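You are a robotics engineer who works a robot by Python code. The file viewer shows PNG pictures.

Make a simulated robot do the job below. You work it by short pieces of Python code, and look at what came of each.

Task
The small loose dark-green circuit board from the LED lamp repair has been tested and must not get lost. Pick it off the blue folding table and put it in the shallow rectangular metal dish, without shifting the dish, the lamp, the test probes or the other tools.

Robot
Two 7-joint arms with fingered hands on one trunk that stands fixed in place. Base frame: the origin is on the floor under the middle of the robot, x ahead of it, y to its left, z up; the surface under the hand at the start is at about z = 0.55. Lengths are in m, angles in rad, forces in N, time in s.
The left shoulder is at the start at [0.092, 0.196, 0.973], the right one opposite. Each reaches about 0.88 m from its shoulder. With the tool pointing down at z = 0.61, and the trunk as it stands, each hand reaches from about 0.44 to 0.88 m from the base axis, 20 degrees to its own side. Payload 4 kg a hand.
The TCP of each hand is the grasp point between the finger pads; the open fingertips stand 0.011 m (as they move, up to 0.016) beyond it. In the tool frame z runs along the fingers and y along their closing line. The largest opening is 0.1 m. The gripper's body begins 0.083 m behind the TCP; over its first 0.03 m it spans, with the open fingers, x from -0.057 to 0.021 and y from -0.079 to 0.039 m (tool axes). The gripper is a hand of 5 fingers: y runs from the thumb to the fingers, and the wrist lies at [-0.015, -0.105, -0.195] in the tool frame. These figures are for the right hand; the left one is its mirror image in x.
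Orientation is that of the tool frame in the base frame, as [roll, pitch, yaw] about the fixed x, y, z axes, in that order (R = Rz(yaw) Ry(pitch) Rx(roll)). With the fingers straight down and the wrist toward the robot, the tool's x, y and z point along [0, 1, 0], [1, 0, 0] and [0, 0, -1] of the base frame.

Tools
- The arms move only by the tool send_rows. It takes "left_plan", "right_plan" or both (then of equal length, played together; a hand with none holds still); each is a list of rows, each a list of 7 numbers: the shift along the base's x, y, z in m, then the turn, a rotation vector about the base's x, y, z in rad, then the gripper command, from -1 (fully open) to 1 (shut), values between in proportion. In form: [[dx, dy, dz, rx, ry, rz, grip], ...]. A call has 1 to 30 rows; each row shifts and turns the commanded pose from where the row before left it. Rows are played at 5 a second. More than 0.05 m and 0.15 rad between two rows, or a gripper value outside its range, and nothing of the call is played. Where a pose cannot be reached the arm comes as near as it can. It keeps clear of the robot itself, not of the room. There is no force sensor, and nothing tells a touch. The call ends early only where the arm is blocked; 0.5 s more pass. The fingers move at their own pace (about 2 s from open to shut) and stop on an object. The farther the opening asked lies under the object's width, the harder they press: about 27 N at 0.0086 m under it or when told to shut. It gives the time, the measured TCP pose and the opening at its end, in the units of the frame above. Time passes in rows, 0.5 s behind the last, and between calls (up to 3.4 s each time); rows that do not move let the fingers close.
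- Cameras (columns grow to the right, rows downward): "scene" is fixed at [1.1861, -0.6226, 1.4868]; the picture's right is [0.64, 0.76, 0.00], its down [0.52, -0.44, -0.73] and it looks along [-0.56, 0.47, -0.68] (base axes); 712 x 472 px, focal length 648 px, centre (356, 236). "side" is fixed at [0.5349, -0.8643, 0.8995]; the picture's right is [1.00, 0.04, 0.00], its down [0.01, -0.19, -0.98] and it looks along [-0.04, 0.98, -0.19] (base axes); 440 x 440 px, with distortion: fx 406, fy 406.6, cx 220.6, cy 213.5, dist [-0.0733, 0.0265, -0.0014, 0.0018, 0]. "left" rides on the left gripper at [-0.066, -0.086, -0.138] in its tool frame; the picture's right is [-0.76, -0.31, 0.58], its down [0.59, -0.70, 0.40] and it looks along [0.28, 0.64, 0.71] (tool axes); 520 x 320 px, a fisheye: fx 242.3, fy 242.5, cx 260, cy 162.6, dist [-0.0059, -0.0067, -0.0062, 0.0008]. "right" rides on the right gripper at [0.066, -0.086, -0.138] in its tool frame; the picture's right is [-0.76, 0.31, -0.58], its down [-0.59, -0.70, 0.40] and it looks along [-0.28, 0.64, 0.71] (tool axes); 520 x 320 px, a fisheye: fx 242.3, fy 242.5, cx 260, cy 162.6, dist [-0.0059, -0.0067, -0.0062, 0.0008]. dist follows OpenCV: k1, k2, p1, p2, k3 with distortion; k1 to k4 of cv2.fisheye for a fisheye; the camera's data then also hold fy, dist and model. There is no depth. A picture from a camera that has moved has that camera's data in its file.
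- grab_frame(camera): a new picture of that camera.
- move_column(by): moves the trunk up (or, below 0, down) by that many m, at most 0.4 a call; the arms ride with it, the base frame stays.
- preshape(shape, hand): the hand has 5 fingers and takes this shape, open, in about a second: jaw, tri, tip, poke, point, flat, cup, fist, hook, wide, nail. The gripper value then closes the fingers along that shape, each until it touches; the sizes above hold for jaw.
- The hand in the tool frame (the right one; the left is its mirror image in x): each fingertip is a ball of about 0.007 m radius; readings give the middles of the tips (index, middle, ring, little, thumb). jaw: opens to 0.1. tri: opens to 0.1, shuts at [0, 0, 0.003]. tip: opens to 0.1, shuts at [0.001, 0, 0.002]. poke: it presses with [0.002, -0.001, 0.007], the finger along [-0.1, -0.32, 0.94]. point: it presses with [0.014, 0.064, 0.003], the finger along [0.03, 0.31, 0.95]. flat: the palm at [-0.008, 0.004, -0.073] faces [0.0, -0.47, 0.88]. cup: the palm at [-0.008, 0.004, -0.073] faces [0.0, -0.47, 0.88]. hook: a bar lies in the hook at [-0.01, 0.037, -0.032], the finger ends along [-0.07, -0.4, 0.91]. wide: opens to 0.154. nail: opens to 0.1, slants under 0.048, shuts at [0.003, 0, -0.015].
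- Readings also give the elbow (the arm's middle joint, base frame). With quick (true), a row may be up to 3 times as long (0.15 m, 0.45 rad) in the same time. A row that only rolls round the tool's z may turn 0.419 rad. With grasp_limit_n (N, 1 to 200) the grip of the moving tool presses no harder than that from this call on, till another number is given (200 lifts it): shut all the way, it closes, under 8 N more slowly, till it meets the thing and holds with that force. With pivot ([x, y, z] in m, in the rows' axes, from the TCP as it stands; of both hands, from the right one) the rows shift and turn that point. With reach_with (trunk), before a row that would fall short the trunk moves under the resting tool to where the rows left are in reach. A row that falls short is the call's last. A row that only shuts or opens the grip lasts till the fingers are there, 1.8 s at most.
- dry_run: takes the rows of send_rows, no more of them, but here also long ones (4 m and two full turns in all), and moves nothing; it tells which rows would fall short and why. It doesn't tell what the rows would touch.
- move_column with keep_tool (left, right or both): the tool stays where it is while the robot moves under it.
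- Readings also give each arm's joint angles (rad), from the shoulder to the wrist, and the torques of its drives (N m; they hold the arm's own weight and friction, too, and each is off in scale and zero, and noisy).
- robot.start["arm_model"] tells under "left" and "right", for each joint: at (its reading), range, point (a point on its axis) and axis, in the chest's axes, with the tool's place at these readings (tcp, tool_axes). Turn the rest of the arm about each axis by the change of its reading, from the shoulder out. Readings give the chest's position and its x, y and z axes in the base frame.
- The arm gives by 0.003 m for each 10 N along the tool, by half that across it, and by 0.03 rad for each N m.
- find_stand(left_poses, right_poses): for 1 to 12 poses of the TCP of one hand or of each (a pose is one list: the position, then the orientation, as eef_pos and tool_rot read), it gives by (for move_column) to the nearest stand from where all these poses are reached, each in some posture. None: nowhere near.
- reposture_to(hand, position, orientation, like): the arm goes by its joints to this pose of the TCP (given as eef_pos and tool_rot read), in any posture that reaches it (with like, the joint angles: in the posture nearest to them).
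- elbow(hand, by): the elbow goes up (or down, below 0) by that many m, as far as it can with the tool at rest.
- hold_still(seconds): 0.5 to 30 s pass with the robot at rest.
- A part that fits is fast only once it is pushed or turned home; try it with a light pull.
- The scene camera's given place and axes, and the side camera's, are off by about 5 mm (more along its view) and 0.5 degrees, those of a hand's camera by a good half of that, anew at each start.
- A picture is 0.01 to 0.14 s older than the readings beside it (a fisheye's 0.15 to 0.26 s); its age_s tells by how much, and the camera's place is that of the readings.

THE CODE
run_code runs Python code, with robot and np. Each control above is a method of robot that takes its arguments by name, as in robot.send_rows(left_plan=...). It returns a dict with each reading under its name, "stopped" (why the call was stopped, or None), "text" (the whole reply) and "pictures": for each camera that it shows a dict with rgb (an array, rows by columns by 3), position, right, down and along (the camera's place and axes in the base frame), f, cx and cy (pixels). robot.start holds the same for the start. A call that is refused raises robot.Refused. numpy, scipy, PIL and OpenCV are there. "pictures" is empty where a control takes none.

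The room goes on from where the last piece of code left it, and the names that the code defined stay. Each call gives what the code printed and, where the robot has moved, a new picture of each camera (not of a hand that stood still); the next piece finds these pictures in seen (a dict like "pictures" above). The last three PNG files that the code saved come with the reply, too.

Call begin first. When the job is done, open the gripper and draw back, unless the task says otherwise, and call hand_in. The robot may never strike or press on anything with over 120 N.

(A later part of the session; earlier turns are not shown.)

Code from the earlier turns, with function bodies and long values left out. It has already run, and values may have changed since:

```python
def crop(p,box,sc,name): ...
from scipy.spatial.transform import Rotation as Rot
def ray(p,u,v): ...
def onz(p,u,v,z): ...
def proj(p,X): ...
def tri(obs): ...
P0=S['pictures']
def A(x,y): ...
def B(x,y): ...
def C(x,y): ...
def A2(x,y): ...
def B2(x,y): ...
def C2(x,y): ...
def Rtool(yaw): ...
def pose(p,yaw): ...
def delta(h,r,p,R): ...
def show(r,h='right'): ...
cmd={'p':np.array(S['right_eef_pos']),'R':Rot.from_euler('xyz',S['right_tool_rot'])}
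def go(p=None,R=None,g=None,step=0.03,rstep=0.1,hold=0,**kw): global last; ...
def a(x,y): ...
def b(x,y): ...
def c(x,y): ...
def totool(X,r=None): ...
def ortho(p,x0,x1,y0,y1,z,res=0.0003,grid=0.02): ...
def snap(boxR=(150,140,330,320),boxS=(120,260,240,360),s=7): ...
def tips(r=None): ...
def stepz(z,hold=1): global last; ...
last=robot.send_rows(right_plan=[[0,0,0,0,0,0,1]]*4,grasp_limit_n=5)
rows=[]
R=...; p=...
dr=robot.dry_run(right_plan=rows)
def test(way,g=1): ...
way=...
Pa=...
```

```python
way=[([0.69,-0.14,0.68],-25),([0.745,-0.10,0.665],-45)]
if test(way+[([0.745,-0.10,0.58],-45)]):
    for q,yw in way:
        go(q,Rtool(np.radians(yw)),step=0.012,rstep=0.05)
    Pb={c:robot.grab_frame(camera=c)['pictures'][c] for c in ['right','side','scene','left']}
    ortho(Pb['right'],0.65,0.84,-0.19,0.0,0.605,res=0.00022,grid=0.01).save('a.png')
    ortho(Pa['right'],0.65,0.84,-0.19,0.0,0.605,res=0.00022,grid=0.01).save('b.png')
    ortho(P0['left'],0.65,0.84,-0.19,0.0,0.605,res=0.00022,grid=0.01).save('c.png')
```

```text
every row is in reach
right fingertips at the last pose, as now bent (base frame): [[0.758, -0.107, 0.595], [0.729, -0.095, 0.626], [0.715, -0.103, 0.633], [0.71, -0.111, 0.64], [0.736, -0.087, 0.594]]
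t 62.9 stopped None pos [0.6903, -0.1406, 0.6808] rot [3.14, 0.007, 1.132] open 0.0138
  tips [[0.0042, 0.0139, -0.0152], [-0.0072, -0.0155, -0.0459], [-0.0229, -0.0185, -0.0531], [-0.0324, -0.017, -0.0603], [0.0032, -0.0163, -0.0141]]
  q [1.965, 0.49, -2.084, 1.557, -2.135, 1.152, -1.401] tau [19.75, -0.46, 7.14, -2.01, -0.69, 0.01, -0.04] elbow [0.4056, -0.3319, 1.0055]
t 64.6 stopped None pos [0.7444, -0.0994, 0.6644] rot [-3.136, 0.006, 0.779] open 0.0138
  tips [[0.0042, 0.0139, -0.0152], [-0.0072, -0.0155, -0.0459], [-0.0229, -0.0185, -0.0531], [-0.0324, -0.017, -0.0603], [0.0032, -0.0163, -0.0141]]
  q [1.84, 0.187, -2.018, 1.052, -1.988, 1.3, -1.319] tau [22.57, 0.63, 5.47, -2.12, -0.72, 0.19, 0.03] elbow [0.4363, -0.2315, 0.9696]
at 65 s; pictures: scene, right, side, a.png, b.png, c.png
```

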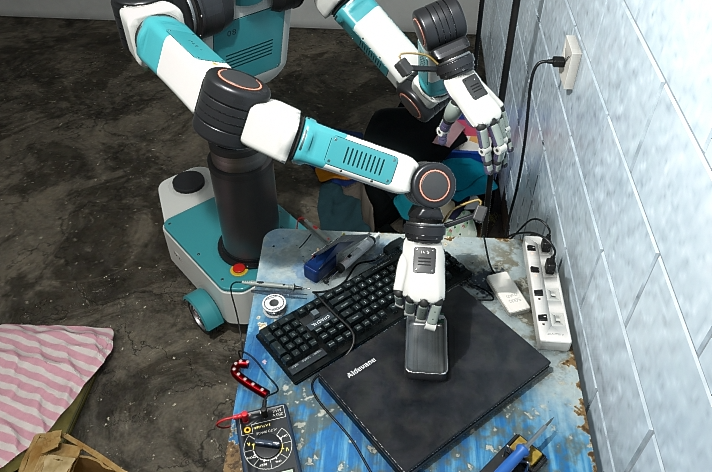

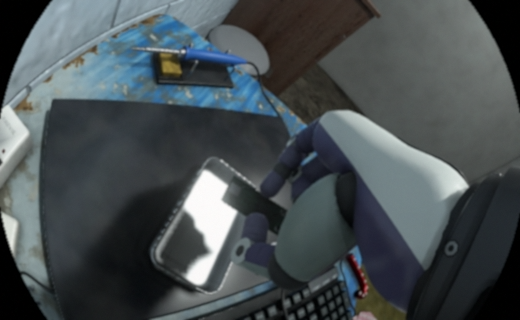

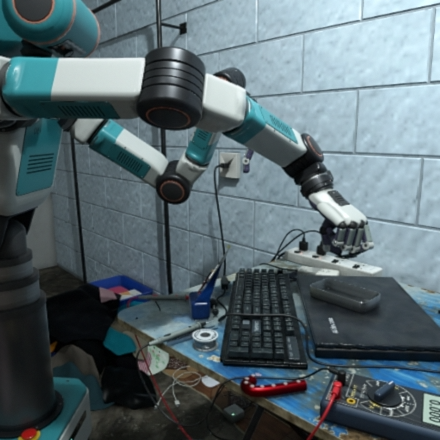

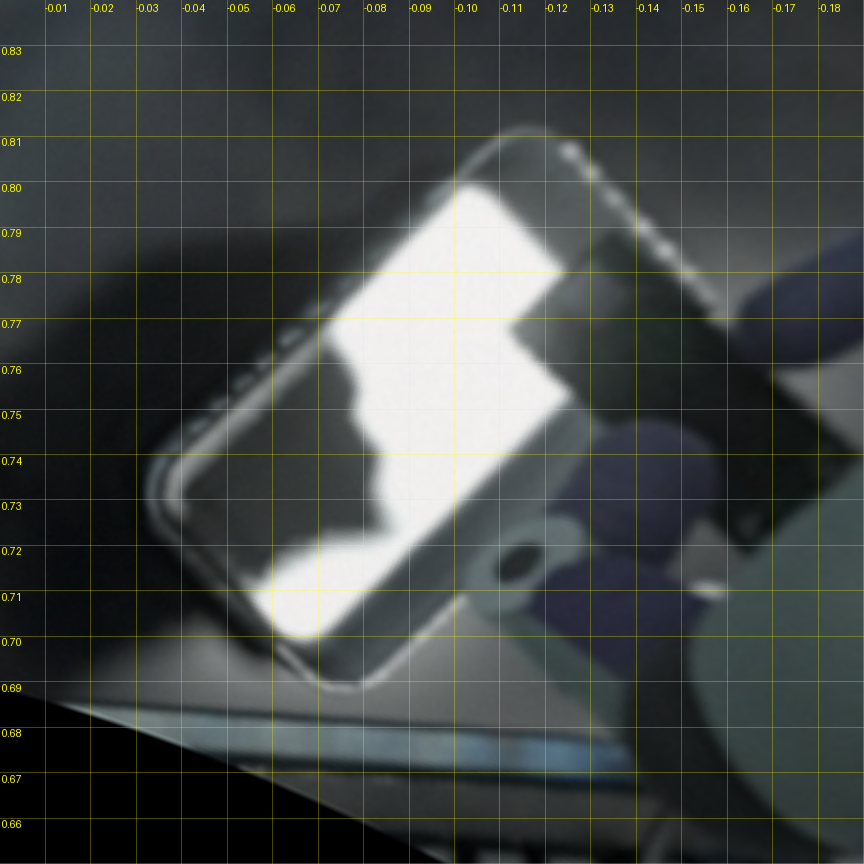

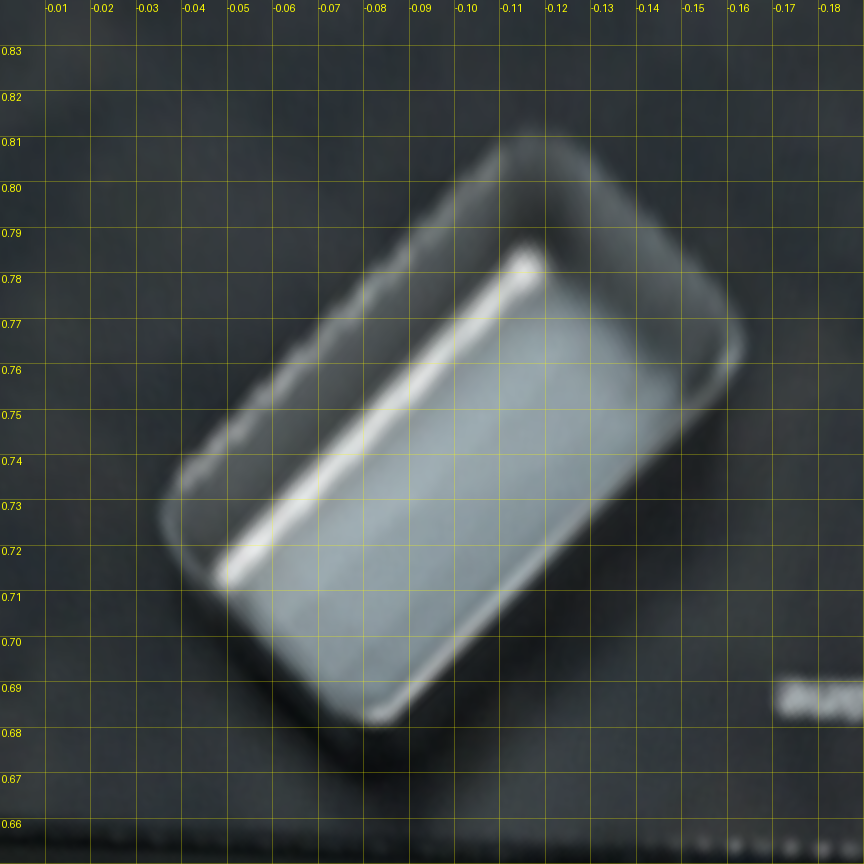

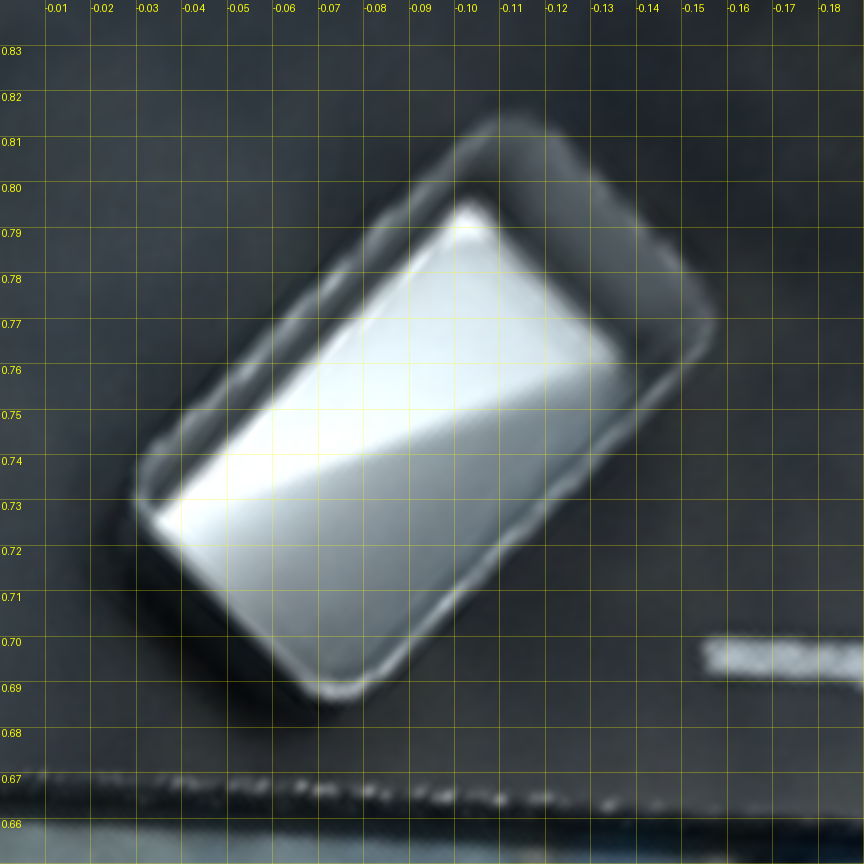

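```python
Rp=Rtool(np.radians(-45))*Rot.from_euler('y',-15,degrees=True)
pin=np.array([0.0035,-0.001,-0.009])
ex=np.array([1,1,0])/2**.5; ey=np.array([1,-1,0])/2**.5
Dc=np.array([0.751,-0.098,0])
def tcp_for(zp,dx=0,dy=0.008): return Dc+ex*dx+ey*dy+[0,0,zp]-Rp.apply(pin)
print(tcp_for(0.63),tcp_for(0.585))
if test([(tcp_for(0.655),Rp),(tcp_for(0.583),Rp)]):
    go(tcp_for(0.655),Rp,step=0.008,rstep=0.03)
    go(tcp_for(0.622),Rp,step=0.006,hold=2)
    Pc={c:robot.grab_frame(camera=c)['pictures'][c] for c in ['right','side','scene','left']}
    crop(Pc['right'],(150,110,350,310),5,'a.png')
    crop(Pc['side'],(295,220,405,325),8,'b.png')
    crop(Pc['scene'],(375,270,485,395),8,'c.png')
```

```text
[ 0.7533 -0.1084  0.6222] [ 0.7533 -0.1084  0.5772]
right hand would fall short: row 2 (row 2: the arm is stretched; short by 0.035 m and 0.0 rad; the last pose is in reach with the trunk moved by -0.1 m; with reach_with the robot looks for a place from which the rows are in reach)
right fingertips at the last pose, as now bent (base frame): [[0.769, -0.113, 0.589], [0.746, -0.095, 0.622], [0.734, -0.101, 0.633], [0.731, -0.107, 0.642], [0.747, -0.092, 0.588]]
at 65 s; pictures: scene, side
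```

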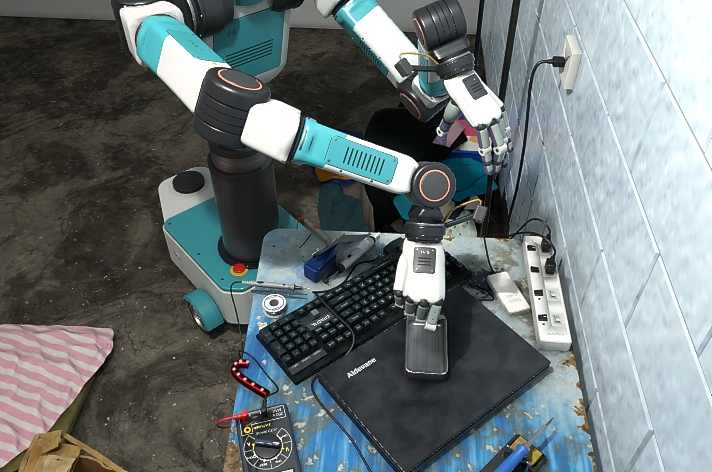

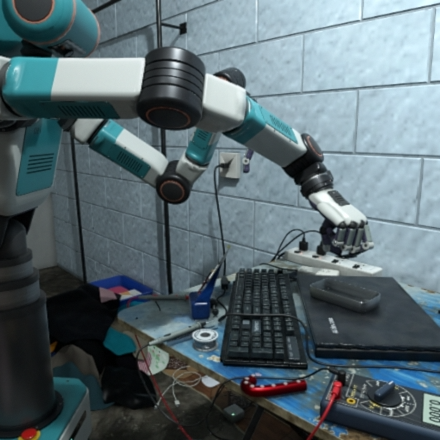

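```python
last=robot.move_column(by=-0.1,keep_tool='both'); print(last['text'])
cmd['p']=np.array(last['right_eef_pos']); cmd['R']=Rot.from_euler('xyz',last['right_tool_rot'])
ok=test([(tcp_for(0.655),Rp),(tcp_for(0.583),Rp)])
```

```text
t: 66.8
left_eef_pos: [0.6143, 0.1092, 0.8226]
left_tool_rot: [-3.14, 0.0, 1.573]
left_opening: 0.1
left_shape: jaw
left_fingertips: [[-0.006, 0.0552, 0.0002], [0.0105, 0.0566, 0.0044], [0.0278, 0.058, 0.0001], [0.0427, 0.0526, -0.0206], [0.0003, -0.0575, 0.0032]]
left_joint angles: [1.672, 0.531, -0.756, 1.976, 0.899, -2.009, 0.962]
left_joint torques: [12.51, 1.78, 6.46, 1.87, -0.72, 0.45, 0.2]
left_elbow: [0.4273, 0.3523, 0.8092]
right_eef_pos: [0.7455, -0.1006, 0.6643]
right_tool_rot: [-3.138, 0.003, 0.78]
right_opening: 0.014
right_shape: nail
right_fingertips: [[0.0042, 0.0139, -0.0152], [-0.0072, -0.0155, -0.0459], [-0.0229, -0.0185, -0.0531], [-0.0324, -0.017, -0.0603], [0.0022, -0.0168, -0.015]]
right_joint angles: [2.152, 0.305, -1.944, 1.333, -1.932, 1.478, -1.283]
right_joint torques: [20.72, -0.17, 6.64, -2.65, -0.69, 0.14, 0.0]
right_elbow: [0.4609, -0.2723, 0.9306]
trunk travel left (down, up): [-0.075, 0.672]
chest position: [0.1098, -0.0007, 0.8804]
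chest axes: [[0.9308, 0.0001, -0.3656], [-0.0002, 1.0, 0.0], [0.3656, 0.0001, 0.9308]]
every row is in reach
right fingertips at the last pose, as now bent (base frame): [[0.768, -0.112, 0.589], [0.745, -0.095, 0.622], [0.733, -0.101, 0.633], [0.73, -0.107, 0.642], [0.746, -0.093, 0.59]]
at 67 s; pictures: scene, side
```

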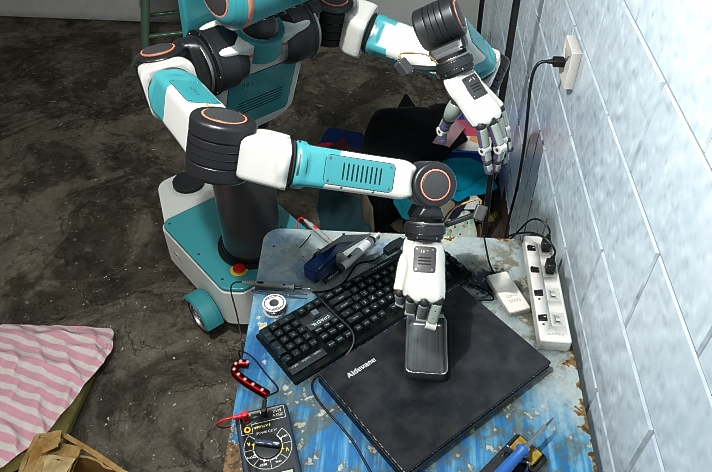

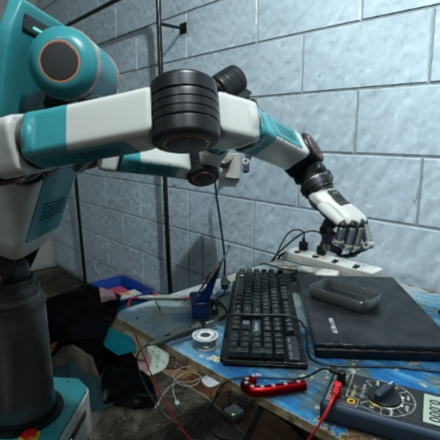

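```python
go(tcp_for(0.655),Rp,step=0.008,rstep=0.03)
go(tcp_for(0.620),Rp,step=0.006,hold=2)
def snapD():
    Pc={c:robot.grab_frame(camera=c)['pictures'][c] for c in ['right','side','scene','left']}
    crop(Pc['right'],(150,110,350,310),5,'a.png')
    crop(Pc['side'],(295,220,405,325),8,'b.png')
    crop(Pc['scene'],(375,270,485,395),8,'c.png')
    return Pc
Pc=snapD()
```

```text
t 69.1 stopped None pos [0.7535, -0.1081, 0.6467] rot [3.139, 0.256, 0.788] open 0.0139
  tips [[0.0042, 0.0139, -0.0152], [-0.0072, -0.0155, -0.0459], [-0.0229, -0.0185, -0.0531], [-0.0324, -0.017, -0.0603], [0.0021, -0.0166, -0.0139]]
  q [2.093, 0.133, -1.995, 1.025, -1.868, 1.585, -1.548] tau [21.84, 0.15, 5.1, -3.0, -0.77, 0.2, 0.06] elbow [0.4712, -0.2168, 0.9114]
t 71.5 stopped None pos [0.7533, -0.1076, 0.6129] rot [3.139, 0.256, 0.788] open 0.014
  tips [[0.0042, 0.0139, -0.0152], [-0.0072, -0.0155, -0.0459], [-0.0229, -0.0185, -0.0531], [-0.0324, -0.017, -0.0603], [0.0028, -0.0157, -0.014]]
  q [2.037, 0.12, -2.014, 1.005, -1.892, 1.543, -1.52] tau [22.36, 0.67, 5.3, -2.79, -0.67, 0.31, 0.02] elbow [0.472, -0.211, 0.8943]
at 72 s; pictures: scene, right, side, a.png, b.png, c.png
```

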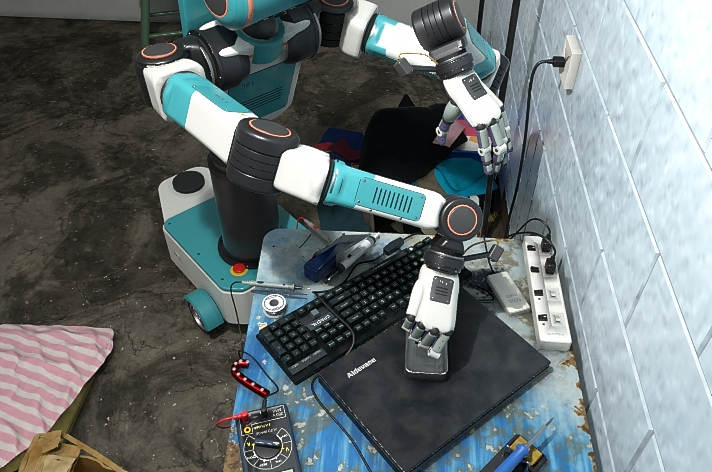

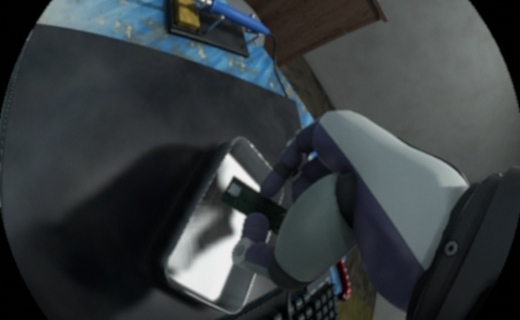

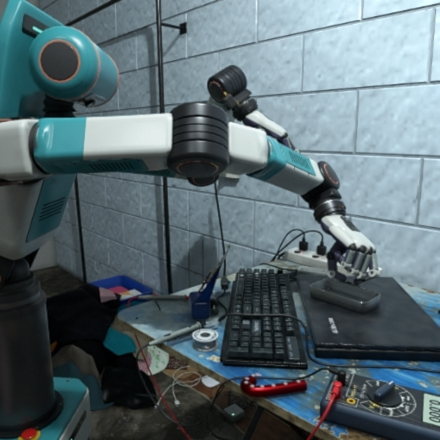

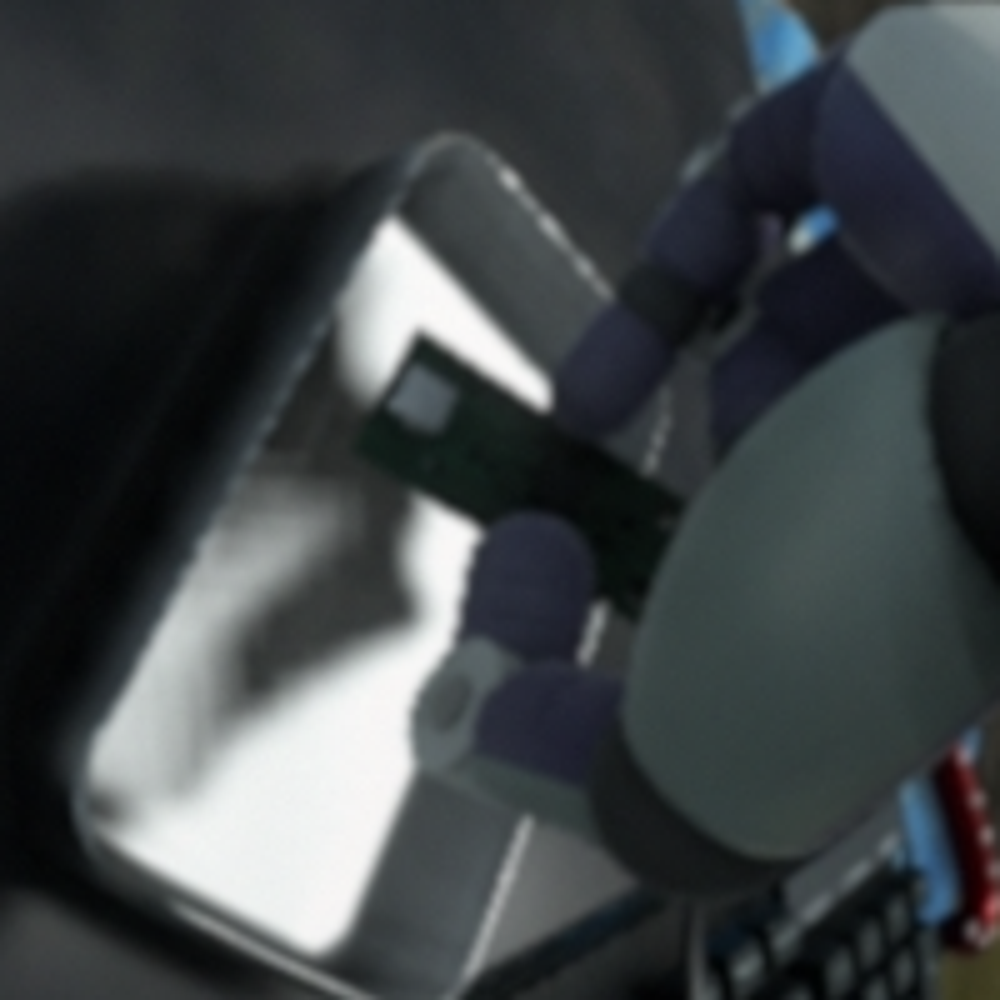

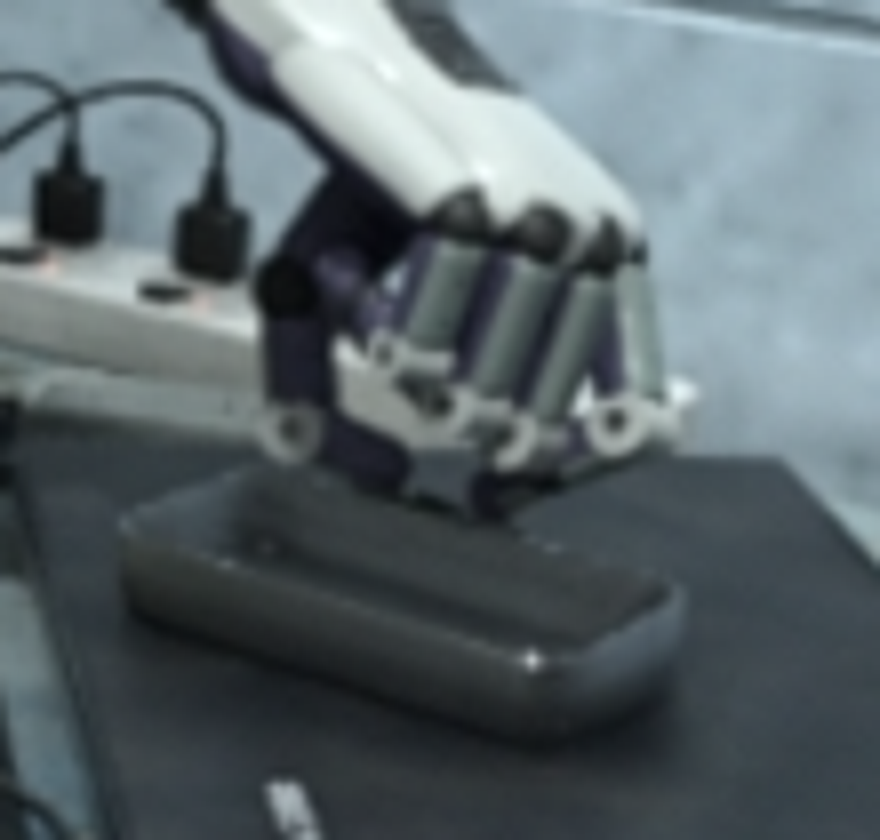

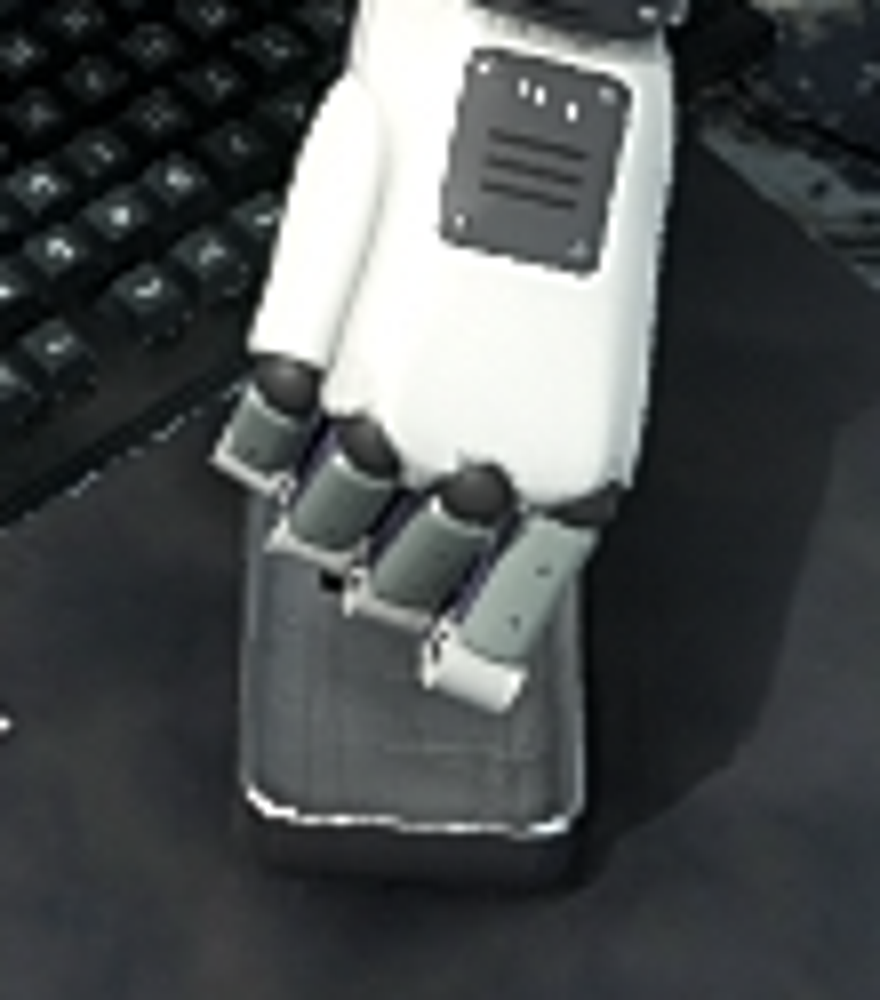

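```python
def dc(X): X=np.array(X)-Dc; return np.array([X@ex,X@ey,X[2]])
def cc(x,y): return (Pc['right'],150+x/5-.5,110+y/5-.5)
def fromortho(p,col,row):
    X=np.array([0.84-row*0.00022,0.0-col*0.00022,0.605]); u,v=proj(p,X)[0]; return (p,u,v)
for z in [0.596,0.600,0.604]:
    print('z',z)
    print(' +x rim  c',[dc(onz(*cc(*q),z))[0].round(4) for q in [(335,320),(250,455),(190,570),(95,740)]],'b',[dc(onz(*fromortho(Pb['right'],*q),z))[0].round(4) for q in [(240,375),(440,195)]],'a',[dc(onz(*fromortho(Pa['right'],*q),z))[0].round(4) for q in [(230,425),(400,262)]])
    print(' -x rim  c',[dc(onz(*cc(*q),z))[0].round(4) for q in [(660,420),(595,630),(525,820),(475,975)]],'b',[dc(onz(*fromortho(Pb['right'],*q),z))[0].round(4) for q in [(420,637),(455,605)]],'a',[dc(onz(*fromortho(Pa['right'],*q),z))[0].round(4) for q in [(450,650),(600,505)]])
    print(' +y rim  c',[dc(onz(*cc(*q),z))[1].round(4) for q in [(505,178),(590,275)]],'b',[dc(onz(*fromortho(Pb['right'],*q),z))[1].round(4) for q in [(570,152),(665,250)]])
    print(' -y rim  c',[dc(onz(*cc(*q),z))[1].round(4) for q in [(180,912),(300,975)]],'b',[dc(onz(*fromortho(Pb['right'],*q),z))[1].round(4) for q in [(285,652)]])
for z in [0.574,0.578,0.582]:
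    print('floor',z,'-x edge c',[dc(onz(*cc(*q),z))[0].round(4) for q in [(345,930),(410,780)]],'b',[dc(onz(*fromortho(Pb['right'],*q),z))[0].round(4) for q in [(340,622),(540,425)]],'+y edge c',dc(onz(*cc(480,315),z))[1].round(4),'b',dc(onz(*fromortho(Pb['right'],530,235),z))[1].round(4),'-y c',dc(onz(*cc(200,897),z))[1].round(4))
print('tips',[dc(t) for t in tips()])
def cs(x,y): return (Pc['side'],295+x/8-.5,220+y/8-.5)
def cn(x,y): return (Pc['scene'],375+x/8-.5,270+y/8-.5)
for z in [0.608,0.612,0.616]: print('board far',z,dc(onz(*cc(420,330),z)),dc(onz(*cc(355,447),z)))
```

```text
z 0.596
 +x rim  c [np.float64(0.0267), np.float64(0.028), np.float64(0.0276), np.float64(0.0282)] b [np.float64(0.0355), np.float64(0.0322)] a [np.float64(0.0382), np.float64(0.037)]
 -x rim  c [np.float64(-0.0437), np.float64(-0.0449), np.float64(-0.0442), np.float64(-0.0456)] b [np.float64(-0.0364), np.float64(-0.0369)] a [np.float64(-0.0338), np.float64(-0.0346)]
 +y rim  c [np.float64(0.0678), np.float64(0.0682)] b [np.float64(0.0653), np.float64(0.0648)]
 -y rim  c [np.float64(-0.0642), np.float64(-0.0644)] b [np.float64(-0.0624)]
z 0.6
 +x rim  c [np.float64(0.0287), np.float64(0.0299), np.float64(0.0296), np.float64(0.0301)] b [np.float64(0.0359), np.float64(0.0328)] a [np.float64(0.0347), np.float64(0.0336)]
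 -x rim  c [np.float64(-0.0396), np.float64(-0.0408), np.float64(-0.0401), np.float64(-0.0414)] b [np.float64(-0.0346), np.float64(-0.035)] a [np.float64(-0.036), np.float64(-0.0368)]
 +y rim  c [np.float64(0.0634), np.float64(0.0638)] b [np.float64(0.0624), np.float64(0.0619)]
 -y rim  c [np.float64(-0.0646), np.float64(-0.0648)] b [np.float64(-0.0629)]
z 0.604
 +x rim  c [np.float64(0.0306), np.float64(0.0319), np.float64(0.0315), np.float64(0.0321)] b [np.float64(0.0364), np.float64(0.0333)] a [np.float64(0.0312), np.float64(0.0301)]
 -x rim  c [np.float64(-0.0355), np.float64(-0.0367), np.float64(-0.036), np.float64(-0.0373)] b [np.float64(-0.0327), np.float64(-0.0331)] a [np.float64(-0.0383), np.float64(-0.0391)]
 +y rim  c [np.float64(0.0591), np.float64(0.0595)] b [np.float64(0.0594), np.float64(0.059)]
 -y rim  c [np.float64(-0.065), np.float64(-0.0652)] b [np.float64(-0.0633)]
floor 0.574 -x edge c [np.float64(-0.0367), np.float64(-0.0374)] b [np.float64(-0.0297), np.float64(-0.0302)] +y edge c 0.0611 b 0.0594 -y c -0.0584
floor 0.578 -x edge c [np.float64(-0.0334), np.float64(-0.0341)] b [np.float64(-0.0281), np.float64(-0.0286)] +y edge c 0.0575 b 0.0568 -y c -0.0589
floor 0.582 -x edge c [np.float64(-0.0301), np.float64(-0.0307)] b [np.float64(-0.0265), np.float64(-0.027)] +y edge c 0.0539 b 0.0542 -y c -0.0594
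tips [array([0.0028, 0.0223, 0.6266]), array([-0.0006, -0.0072,  0.6591]), array([-0.0139, -0.0102,  0.67  ]), array([-0.0213, -0.0087,  0.6794]), array([ 0.001 , -0.0073,  0.6257])]
board far 0.608 [0.0201 0.0204 0.608 ] [ 0.0209 -0.0014  0.608 ]
board far 0.612 [0.0225 0.0172 0.612 ] [ 0.0233 -0.0039  0.612 ]
board far 0.616 [0.0249 0.014  0.616 ] [ 0.0256 -0.0064  0.616 ]
at 72 s; pictures: none, as the robot has not moved
```

```python
go(tcp_for(0.610,-0.002,0.006),Rp,step=0.004)
go(tcp_for(0.595,-0.002,0.006),Rp,step=0.003,hold=2)
print('tips',[dc(t) for t in tips()])
Pd=snapD()
```

```text
t 72.6 stopped None pos [0.7503, -0.1093, 0.6037] rot [3.139, 0.254, 0.786] open 0.014
  tips [[0.0042, 0.0139, -0.0152], [-0.0072, -0.0155, -0.0459], [-0.0229, -0.0185, -0.0531], [-0.0324, -0.017, -0.0603], [0.0028, -0.0157, -0.014]]
  q [2.026, 0.127, -2.019, 1.021, -1.899, 1.538, -1.501] tau [21.64, -0.03, 5.29, -2.89, -0.66, 0.25, -0.03] elbow [0.4737, -0.2145, 0.8884]
t 74.4 stopped None pos [0.7501, -0.1094, 0.5888] rot [3.139, 0.256, 0.786] open 0.014
  tips [[0.0042, 0.0139, -0.0152], [-0.0072, -0.0155, -0.0459], [-0.0229, -0.0185, -0.0531], [-0.0324, -0.017, -0.0603], [0.0028, -0.0157, -0.014]]
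  q [2.0, 0.119, -2.026, 1.004, -1.909, 1.52, -1.494] tau [22.49, -0.15, 5.23, -2.52, -0.67, 0.35, 0.04] elbow [0.4721, -0.2131, 0.8785]
tips [array([-0.0008,  0.0213,  0.6025]), array([-0.0041, -0.0082,  0.635 ]), array([-0.0174, -0.0112,  0.6459]), array([-0.0248, -0.0097,  0.6553]), array([-0.0025, -0.0083,  0.6016])]
at 74 s; pictures: scene, right, side, a.png, b.png, c.png
```

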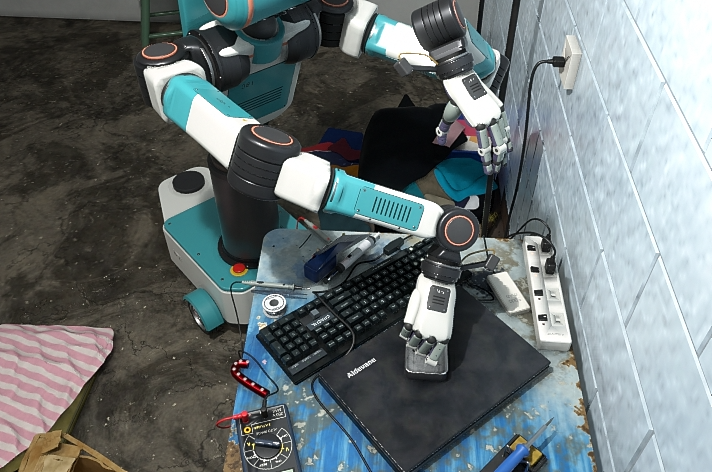

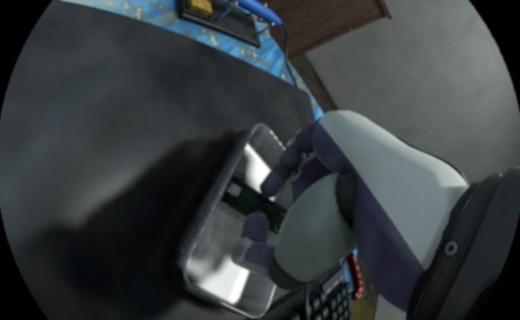

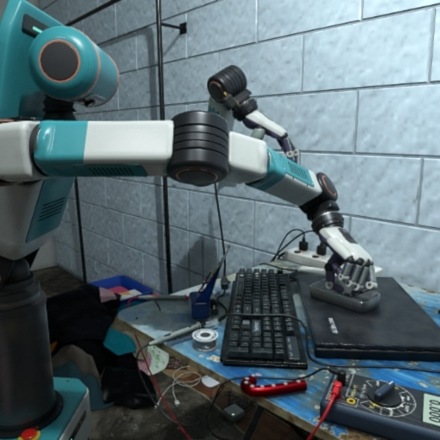

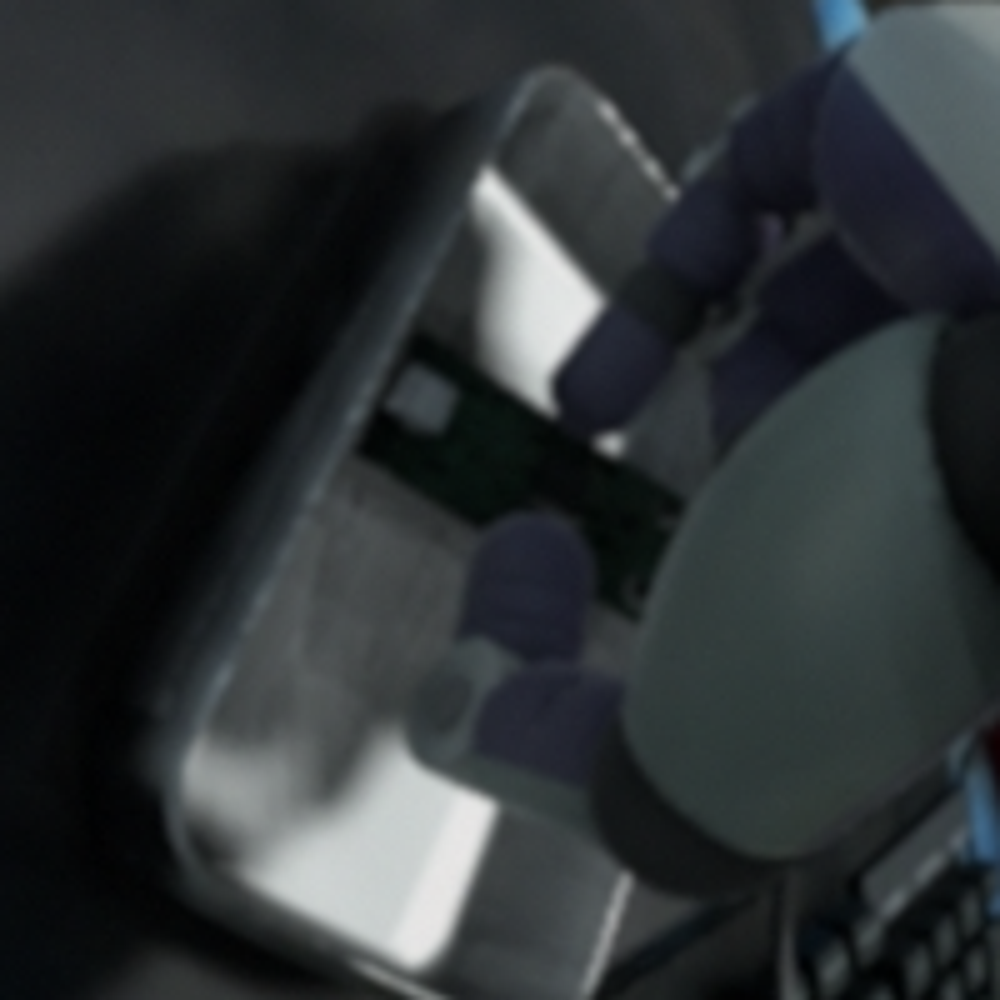

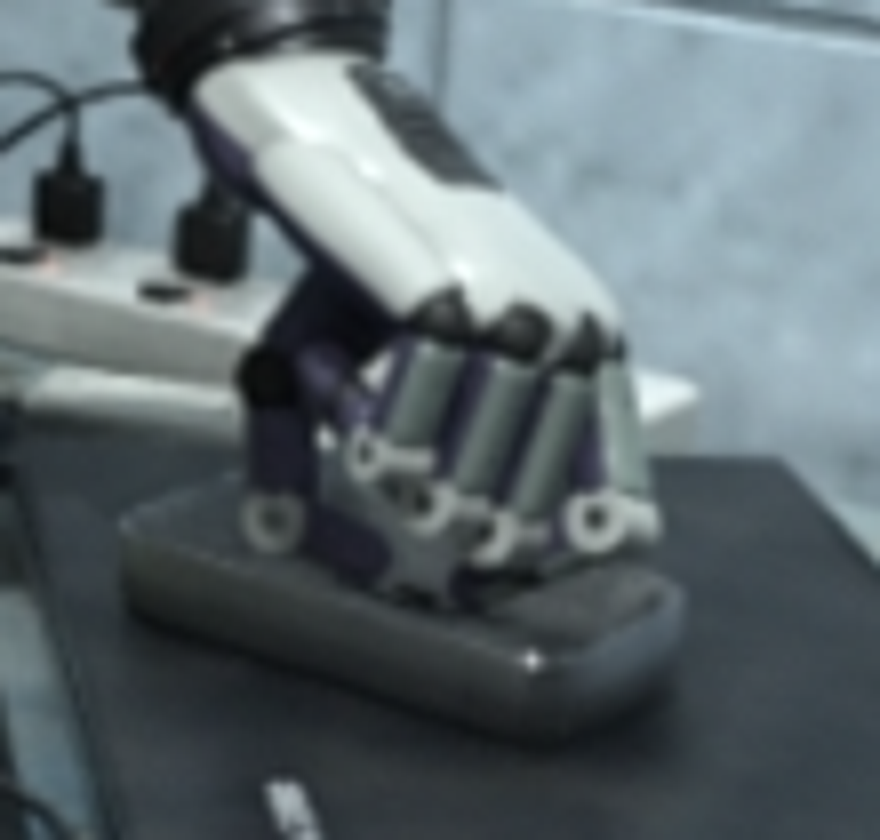

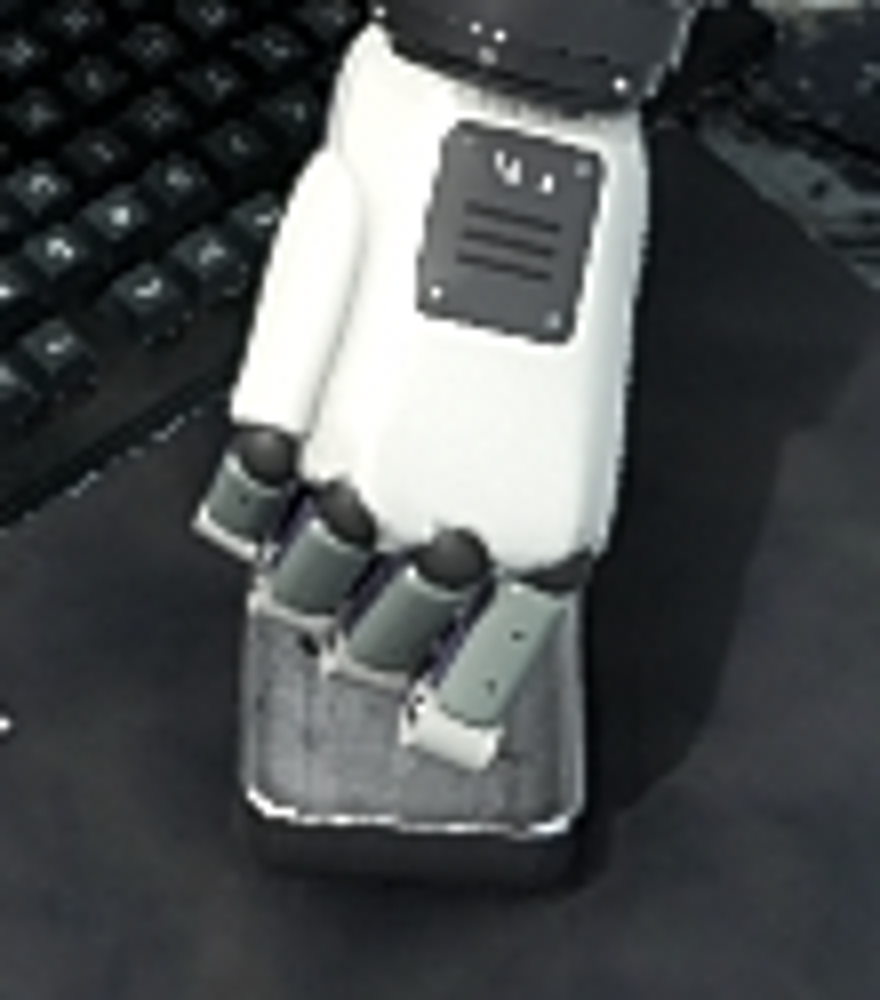

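```python
z0=cmd['p'][2]
for k in range(1,5):
    e=stepz(z0-0.00225*k)
    if e>0.003: break
print('tips',[dc(t) for t in tips()])
Pe=snapD()
```

```text
0.5850 [0.7498, -0.1077, 0.5865] err 0.0015 [3.137, 0.265, 0.789] [0.0042, 0.0139, -0.0152] [0.0028, -0.0157, -0.014] [22.28, 0.58, 4.98, -2.5, -0.73, 0.22, 0.05] None
0.5827 [0.7504, -0.1094, 0.5852] err 0.0025 [3.138, 0.261, 0.79] [0.0042, 0.0139, -0.0152] [0.0028, -0.0157, -0.014] [21.95, 0.25, 5.02, -2.82, -0.69, 0.36, 0.06] None
0.5805 [0.7499, -0.1071, 0.5815] err 0.0010 [3.138, 0.261, 0.79] [0.0043, 0.0086, -0.017] [0.0027, -0.0109, -0.0161] [22.3, 0.75, 5.09, -2.61, -0.66, 0.31, 0.02] None
0.5782 [0.7498, -0.1087, 0.5801] err 0.0019 [3.138, 0.261, 0.789] [0.0053, 0.0048, -0.0171] [0.0031, -0.0067, -0.0151] [21.81, -0.02, 5.03, -2.79, -0.73, 0.24, -0.03] None
tips [array([0.0011, 0.0114, 0.5953]), array([-0.0088, -0.0052,  0.6146]), array([-0.0198, -0.0108,  0.6262]), array([-0.0278, -0.0091,  0.636 ]), array([-0.0016, -0.0001,  0.5939])]
at 78 s; pictures: scene, right, side, a.png, b.png, c.png
```

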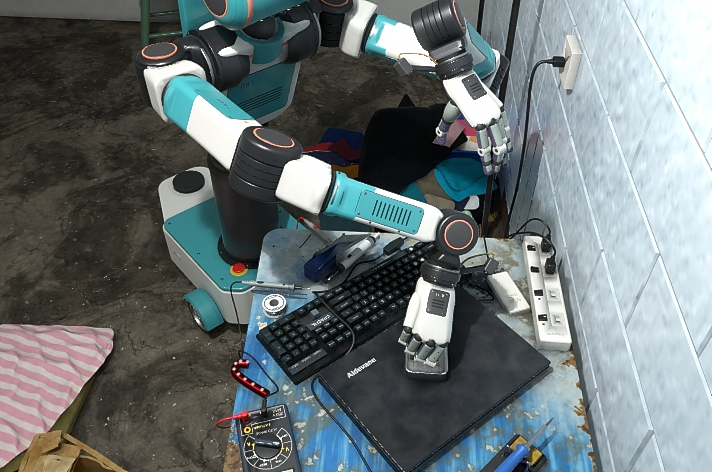

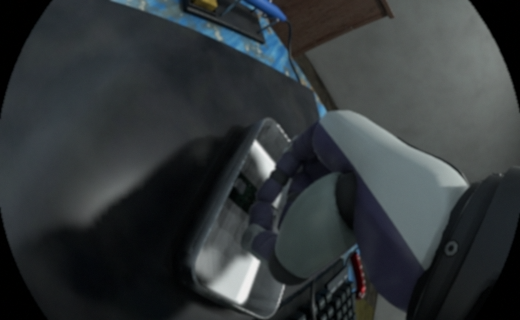

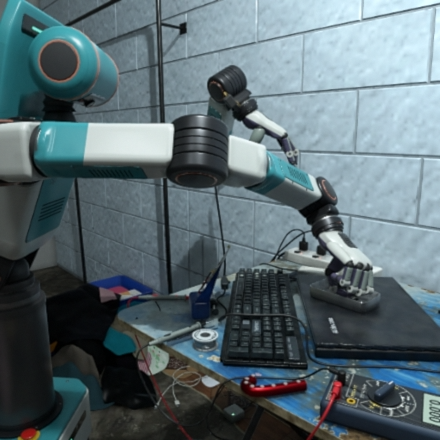

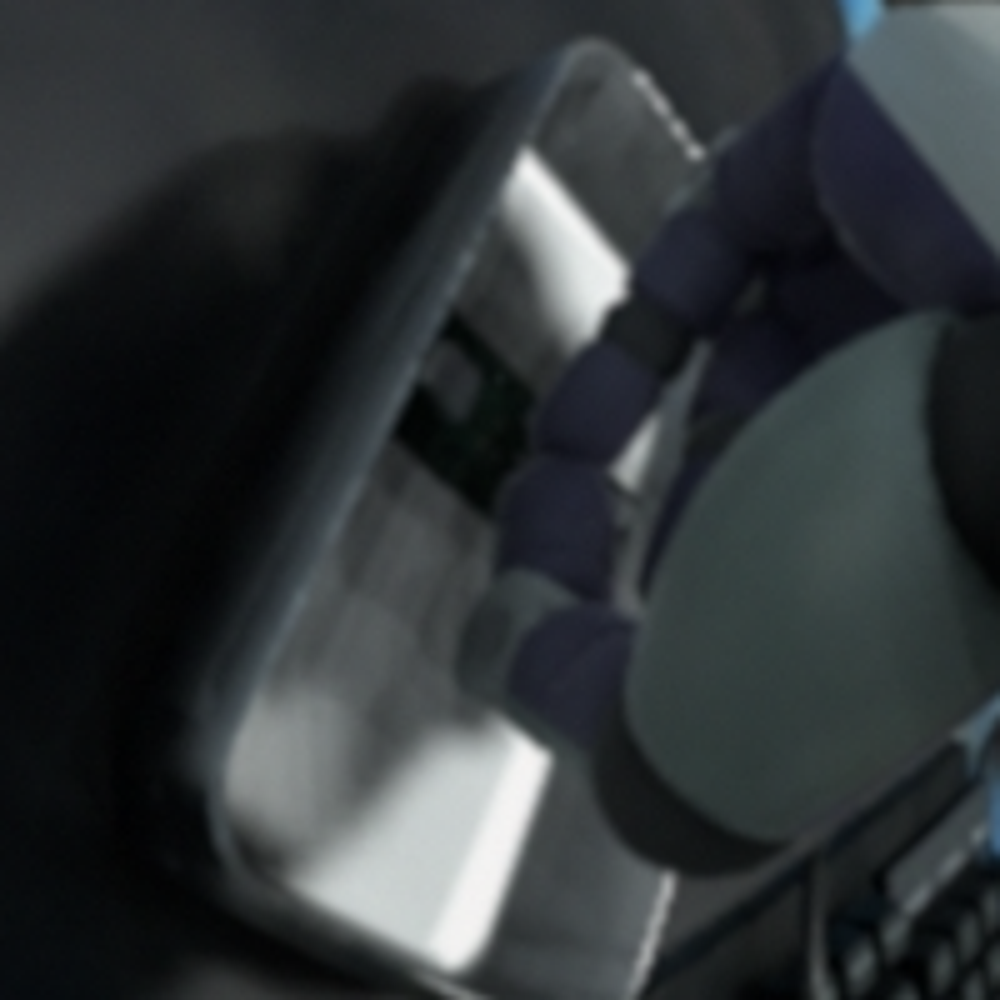

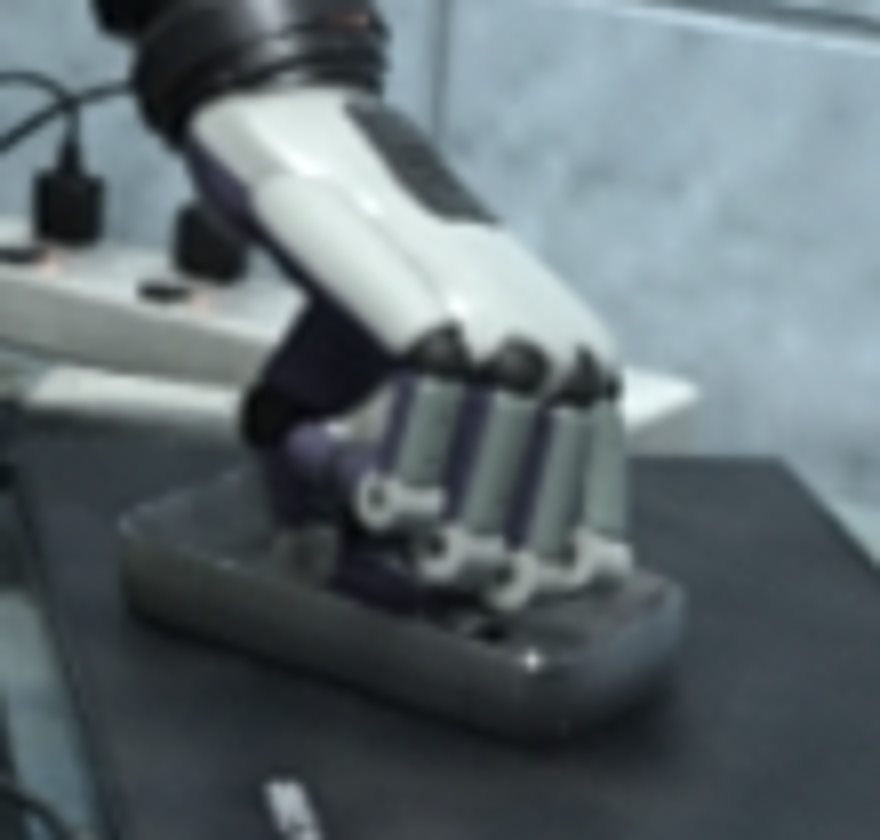

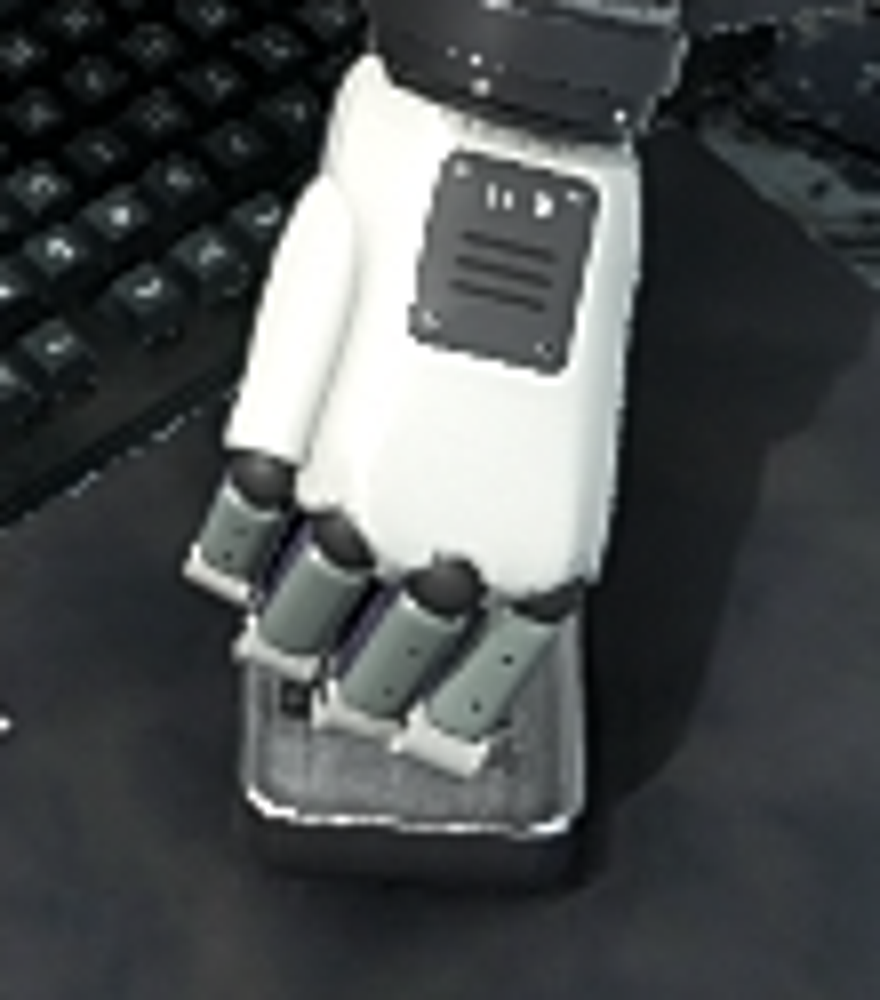

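```python
go(cmd['p']+[0,0,0.004],step=0.002)
go(g=0.55,hold=2)
go(cmd['p']+[0,0,0.03],step=0.005)
go(cmd['p']+[0,0,0.05],step=0.015)
go([0.745,-0.12,0.68],Rtool(np.radians(-35)),step=0.015,rstep=0.06,hold=2)
Pf={c:robot.grab_frame(camera=c)['pictures'][c] for c in ['right','side','scene','left']}
crop(Pf['right'],(110,130,290,310),5,'a.png')
ortho(Pf['right'],0.65,0.84,-0.19,0.0,0.605,res=0.00022,grid=0.01).save('b.png')
crop(Pf['scene'],(375,270,485,395),8,'c.png')
```

```text
t 78.6 stopped None pos [0.7508, -0.1084, 0.5846] rot [3.138, 0.261, 0.789] open 0.0
  tips [[0.0045, 0.0044, -0.017], [-0.0084, -0.0159, -0.0458], [-0.0227, -0.0199, -0.0505], [-0.0315, -0.0167, -0.0587], [0.0032, -0.0072, -0.0163]]
  q [1.991, 0.112, -2.03, 0.99, -1.911, 1.517, -1.501] tau [22.45, -0.11, 5.19, -2.91, -0.66, 0.35, -0.01] elbow [0.4706, -0.205, 0.877]
t 79.9 stopped None pos [0.7505, -0.1088, 0.5838] rot [3.138, 0.261, 0.79] open 0.023
  tips [[0.0031, 0.0184, -0.0141], [-0.0088, -0.013, -0.0321], [-0.0236, -0.0165, -0.041], [-0.0338, -0.015, -0.0489], [0.003, -0.0192, -0.015]]
  q [1.993, 0.113, -2.03, 0.993, -1.913, 1.517, -1.499] tau [22.27, 0.49, 5.2, -2.77, -0.64, 0.34, -0.01] elbow [0.4716, -0.209, 0.8763]
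t 82.3 stopped None pos [0.7504, -0.1071, 0.6117] rot [3.138, 0.261, 0.789] open 0.023
  tips [[0.0031, 0.0184, -0.0141], [-0.0088, -0.013, -0.0321], [-0.0236, -0.0165, -0.041], [-0.0338, -0.015, -0.0489], [0.003, -0.0192, -0.015]]
  q [2.04, 0.127, -2.012, 1.023, -1.892, 1.553, -1.513] tau [22.01, 0.3, 5.33, -2.84, -0.7, 0.36, 0.03] elbow [0.474, -0.2097, 0.8948]
t 84.2 stopped None pos [0.7524, -0.1076, 0.6637] rot [3.138, 0.261, 0.79] open 0.023
  tips [[0.0031, 0.0184, -0.0141], [-0.0088, -0.013, -0.0321], [-0.0236, -0.0165, -0.041], [-0.0338, -0.015, -0.0489], [0.003, -0.0192, -0.015]]
  q [2.115, 0.133, -1.981, 1.028, -1.859, 1.609, -1.566] tau [21.77, 0.44, 5.19, -2.75, -0.71, 0.21, 0.01] elbow [0.4719, -0.214, 0.9183]
t 86.6 stopped None pos [0.745, -0.1204, 0.6811] rot [-3.141, 0.002, 0.964] open 0.023
  tips [[0.0031, 0.0184, -0.0141], [-0.0088, -0.013, -0.0321], [-0.0236, -0.0165, -0.041], [-0.0338, -0.015, -0.0489], [0.003, -0.0192, -0.015]]
  q [2.185, 0.414, -1.936, 1.438, -1.969, 1.386, -1.44] tau [20.89, 0.24, 7.13, -2.08, -0.72, 0.07, 0.02] elbow [0.4482, -0.3079, 0.9379]
at 87 s; pictures: scene, right, side, a.png, b.png, c.png
```

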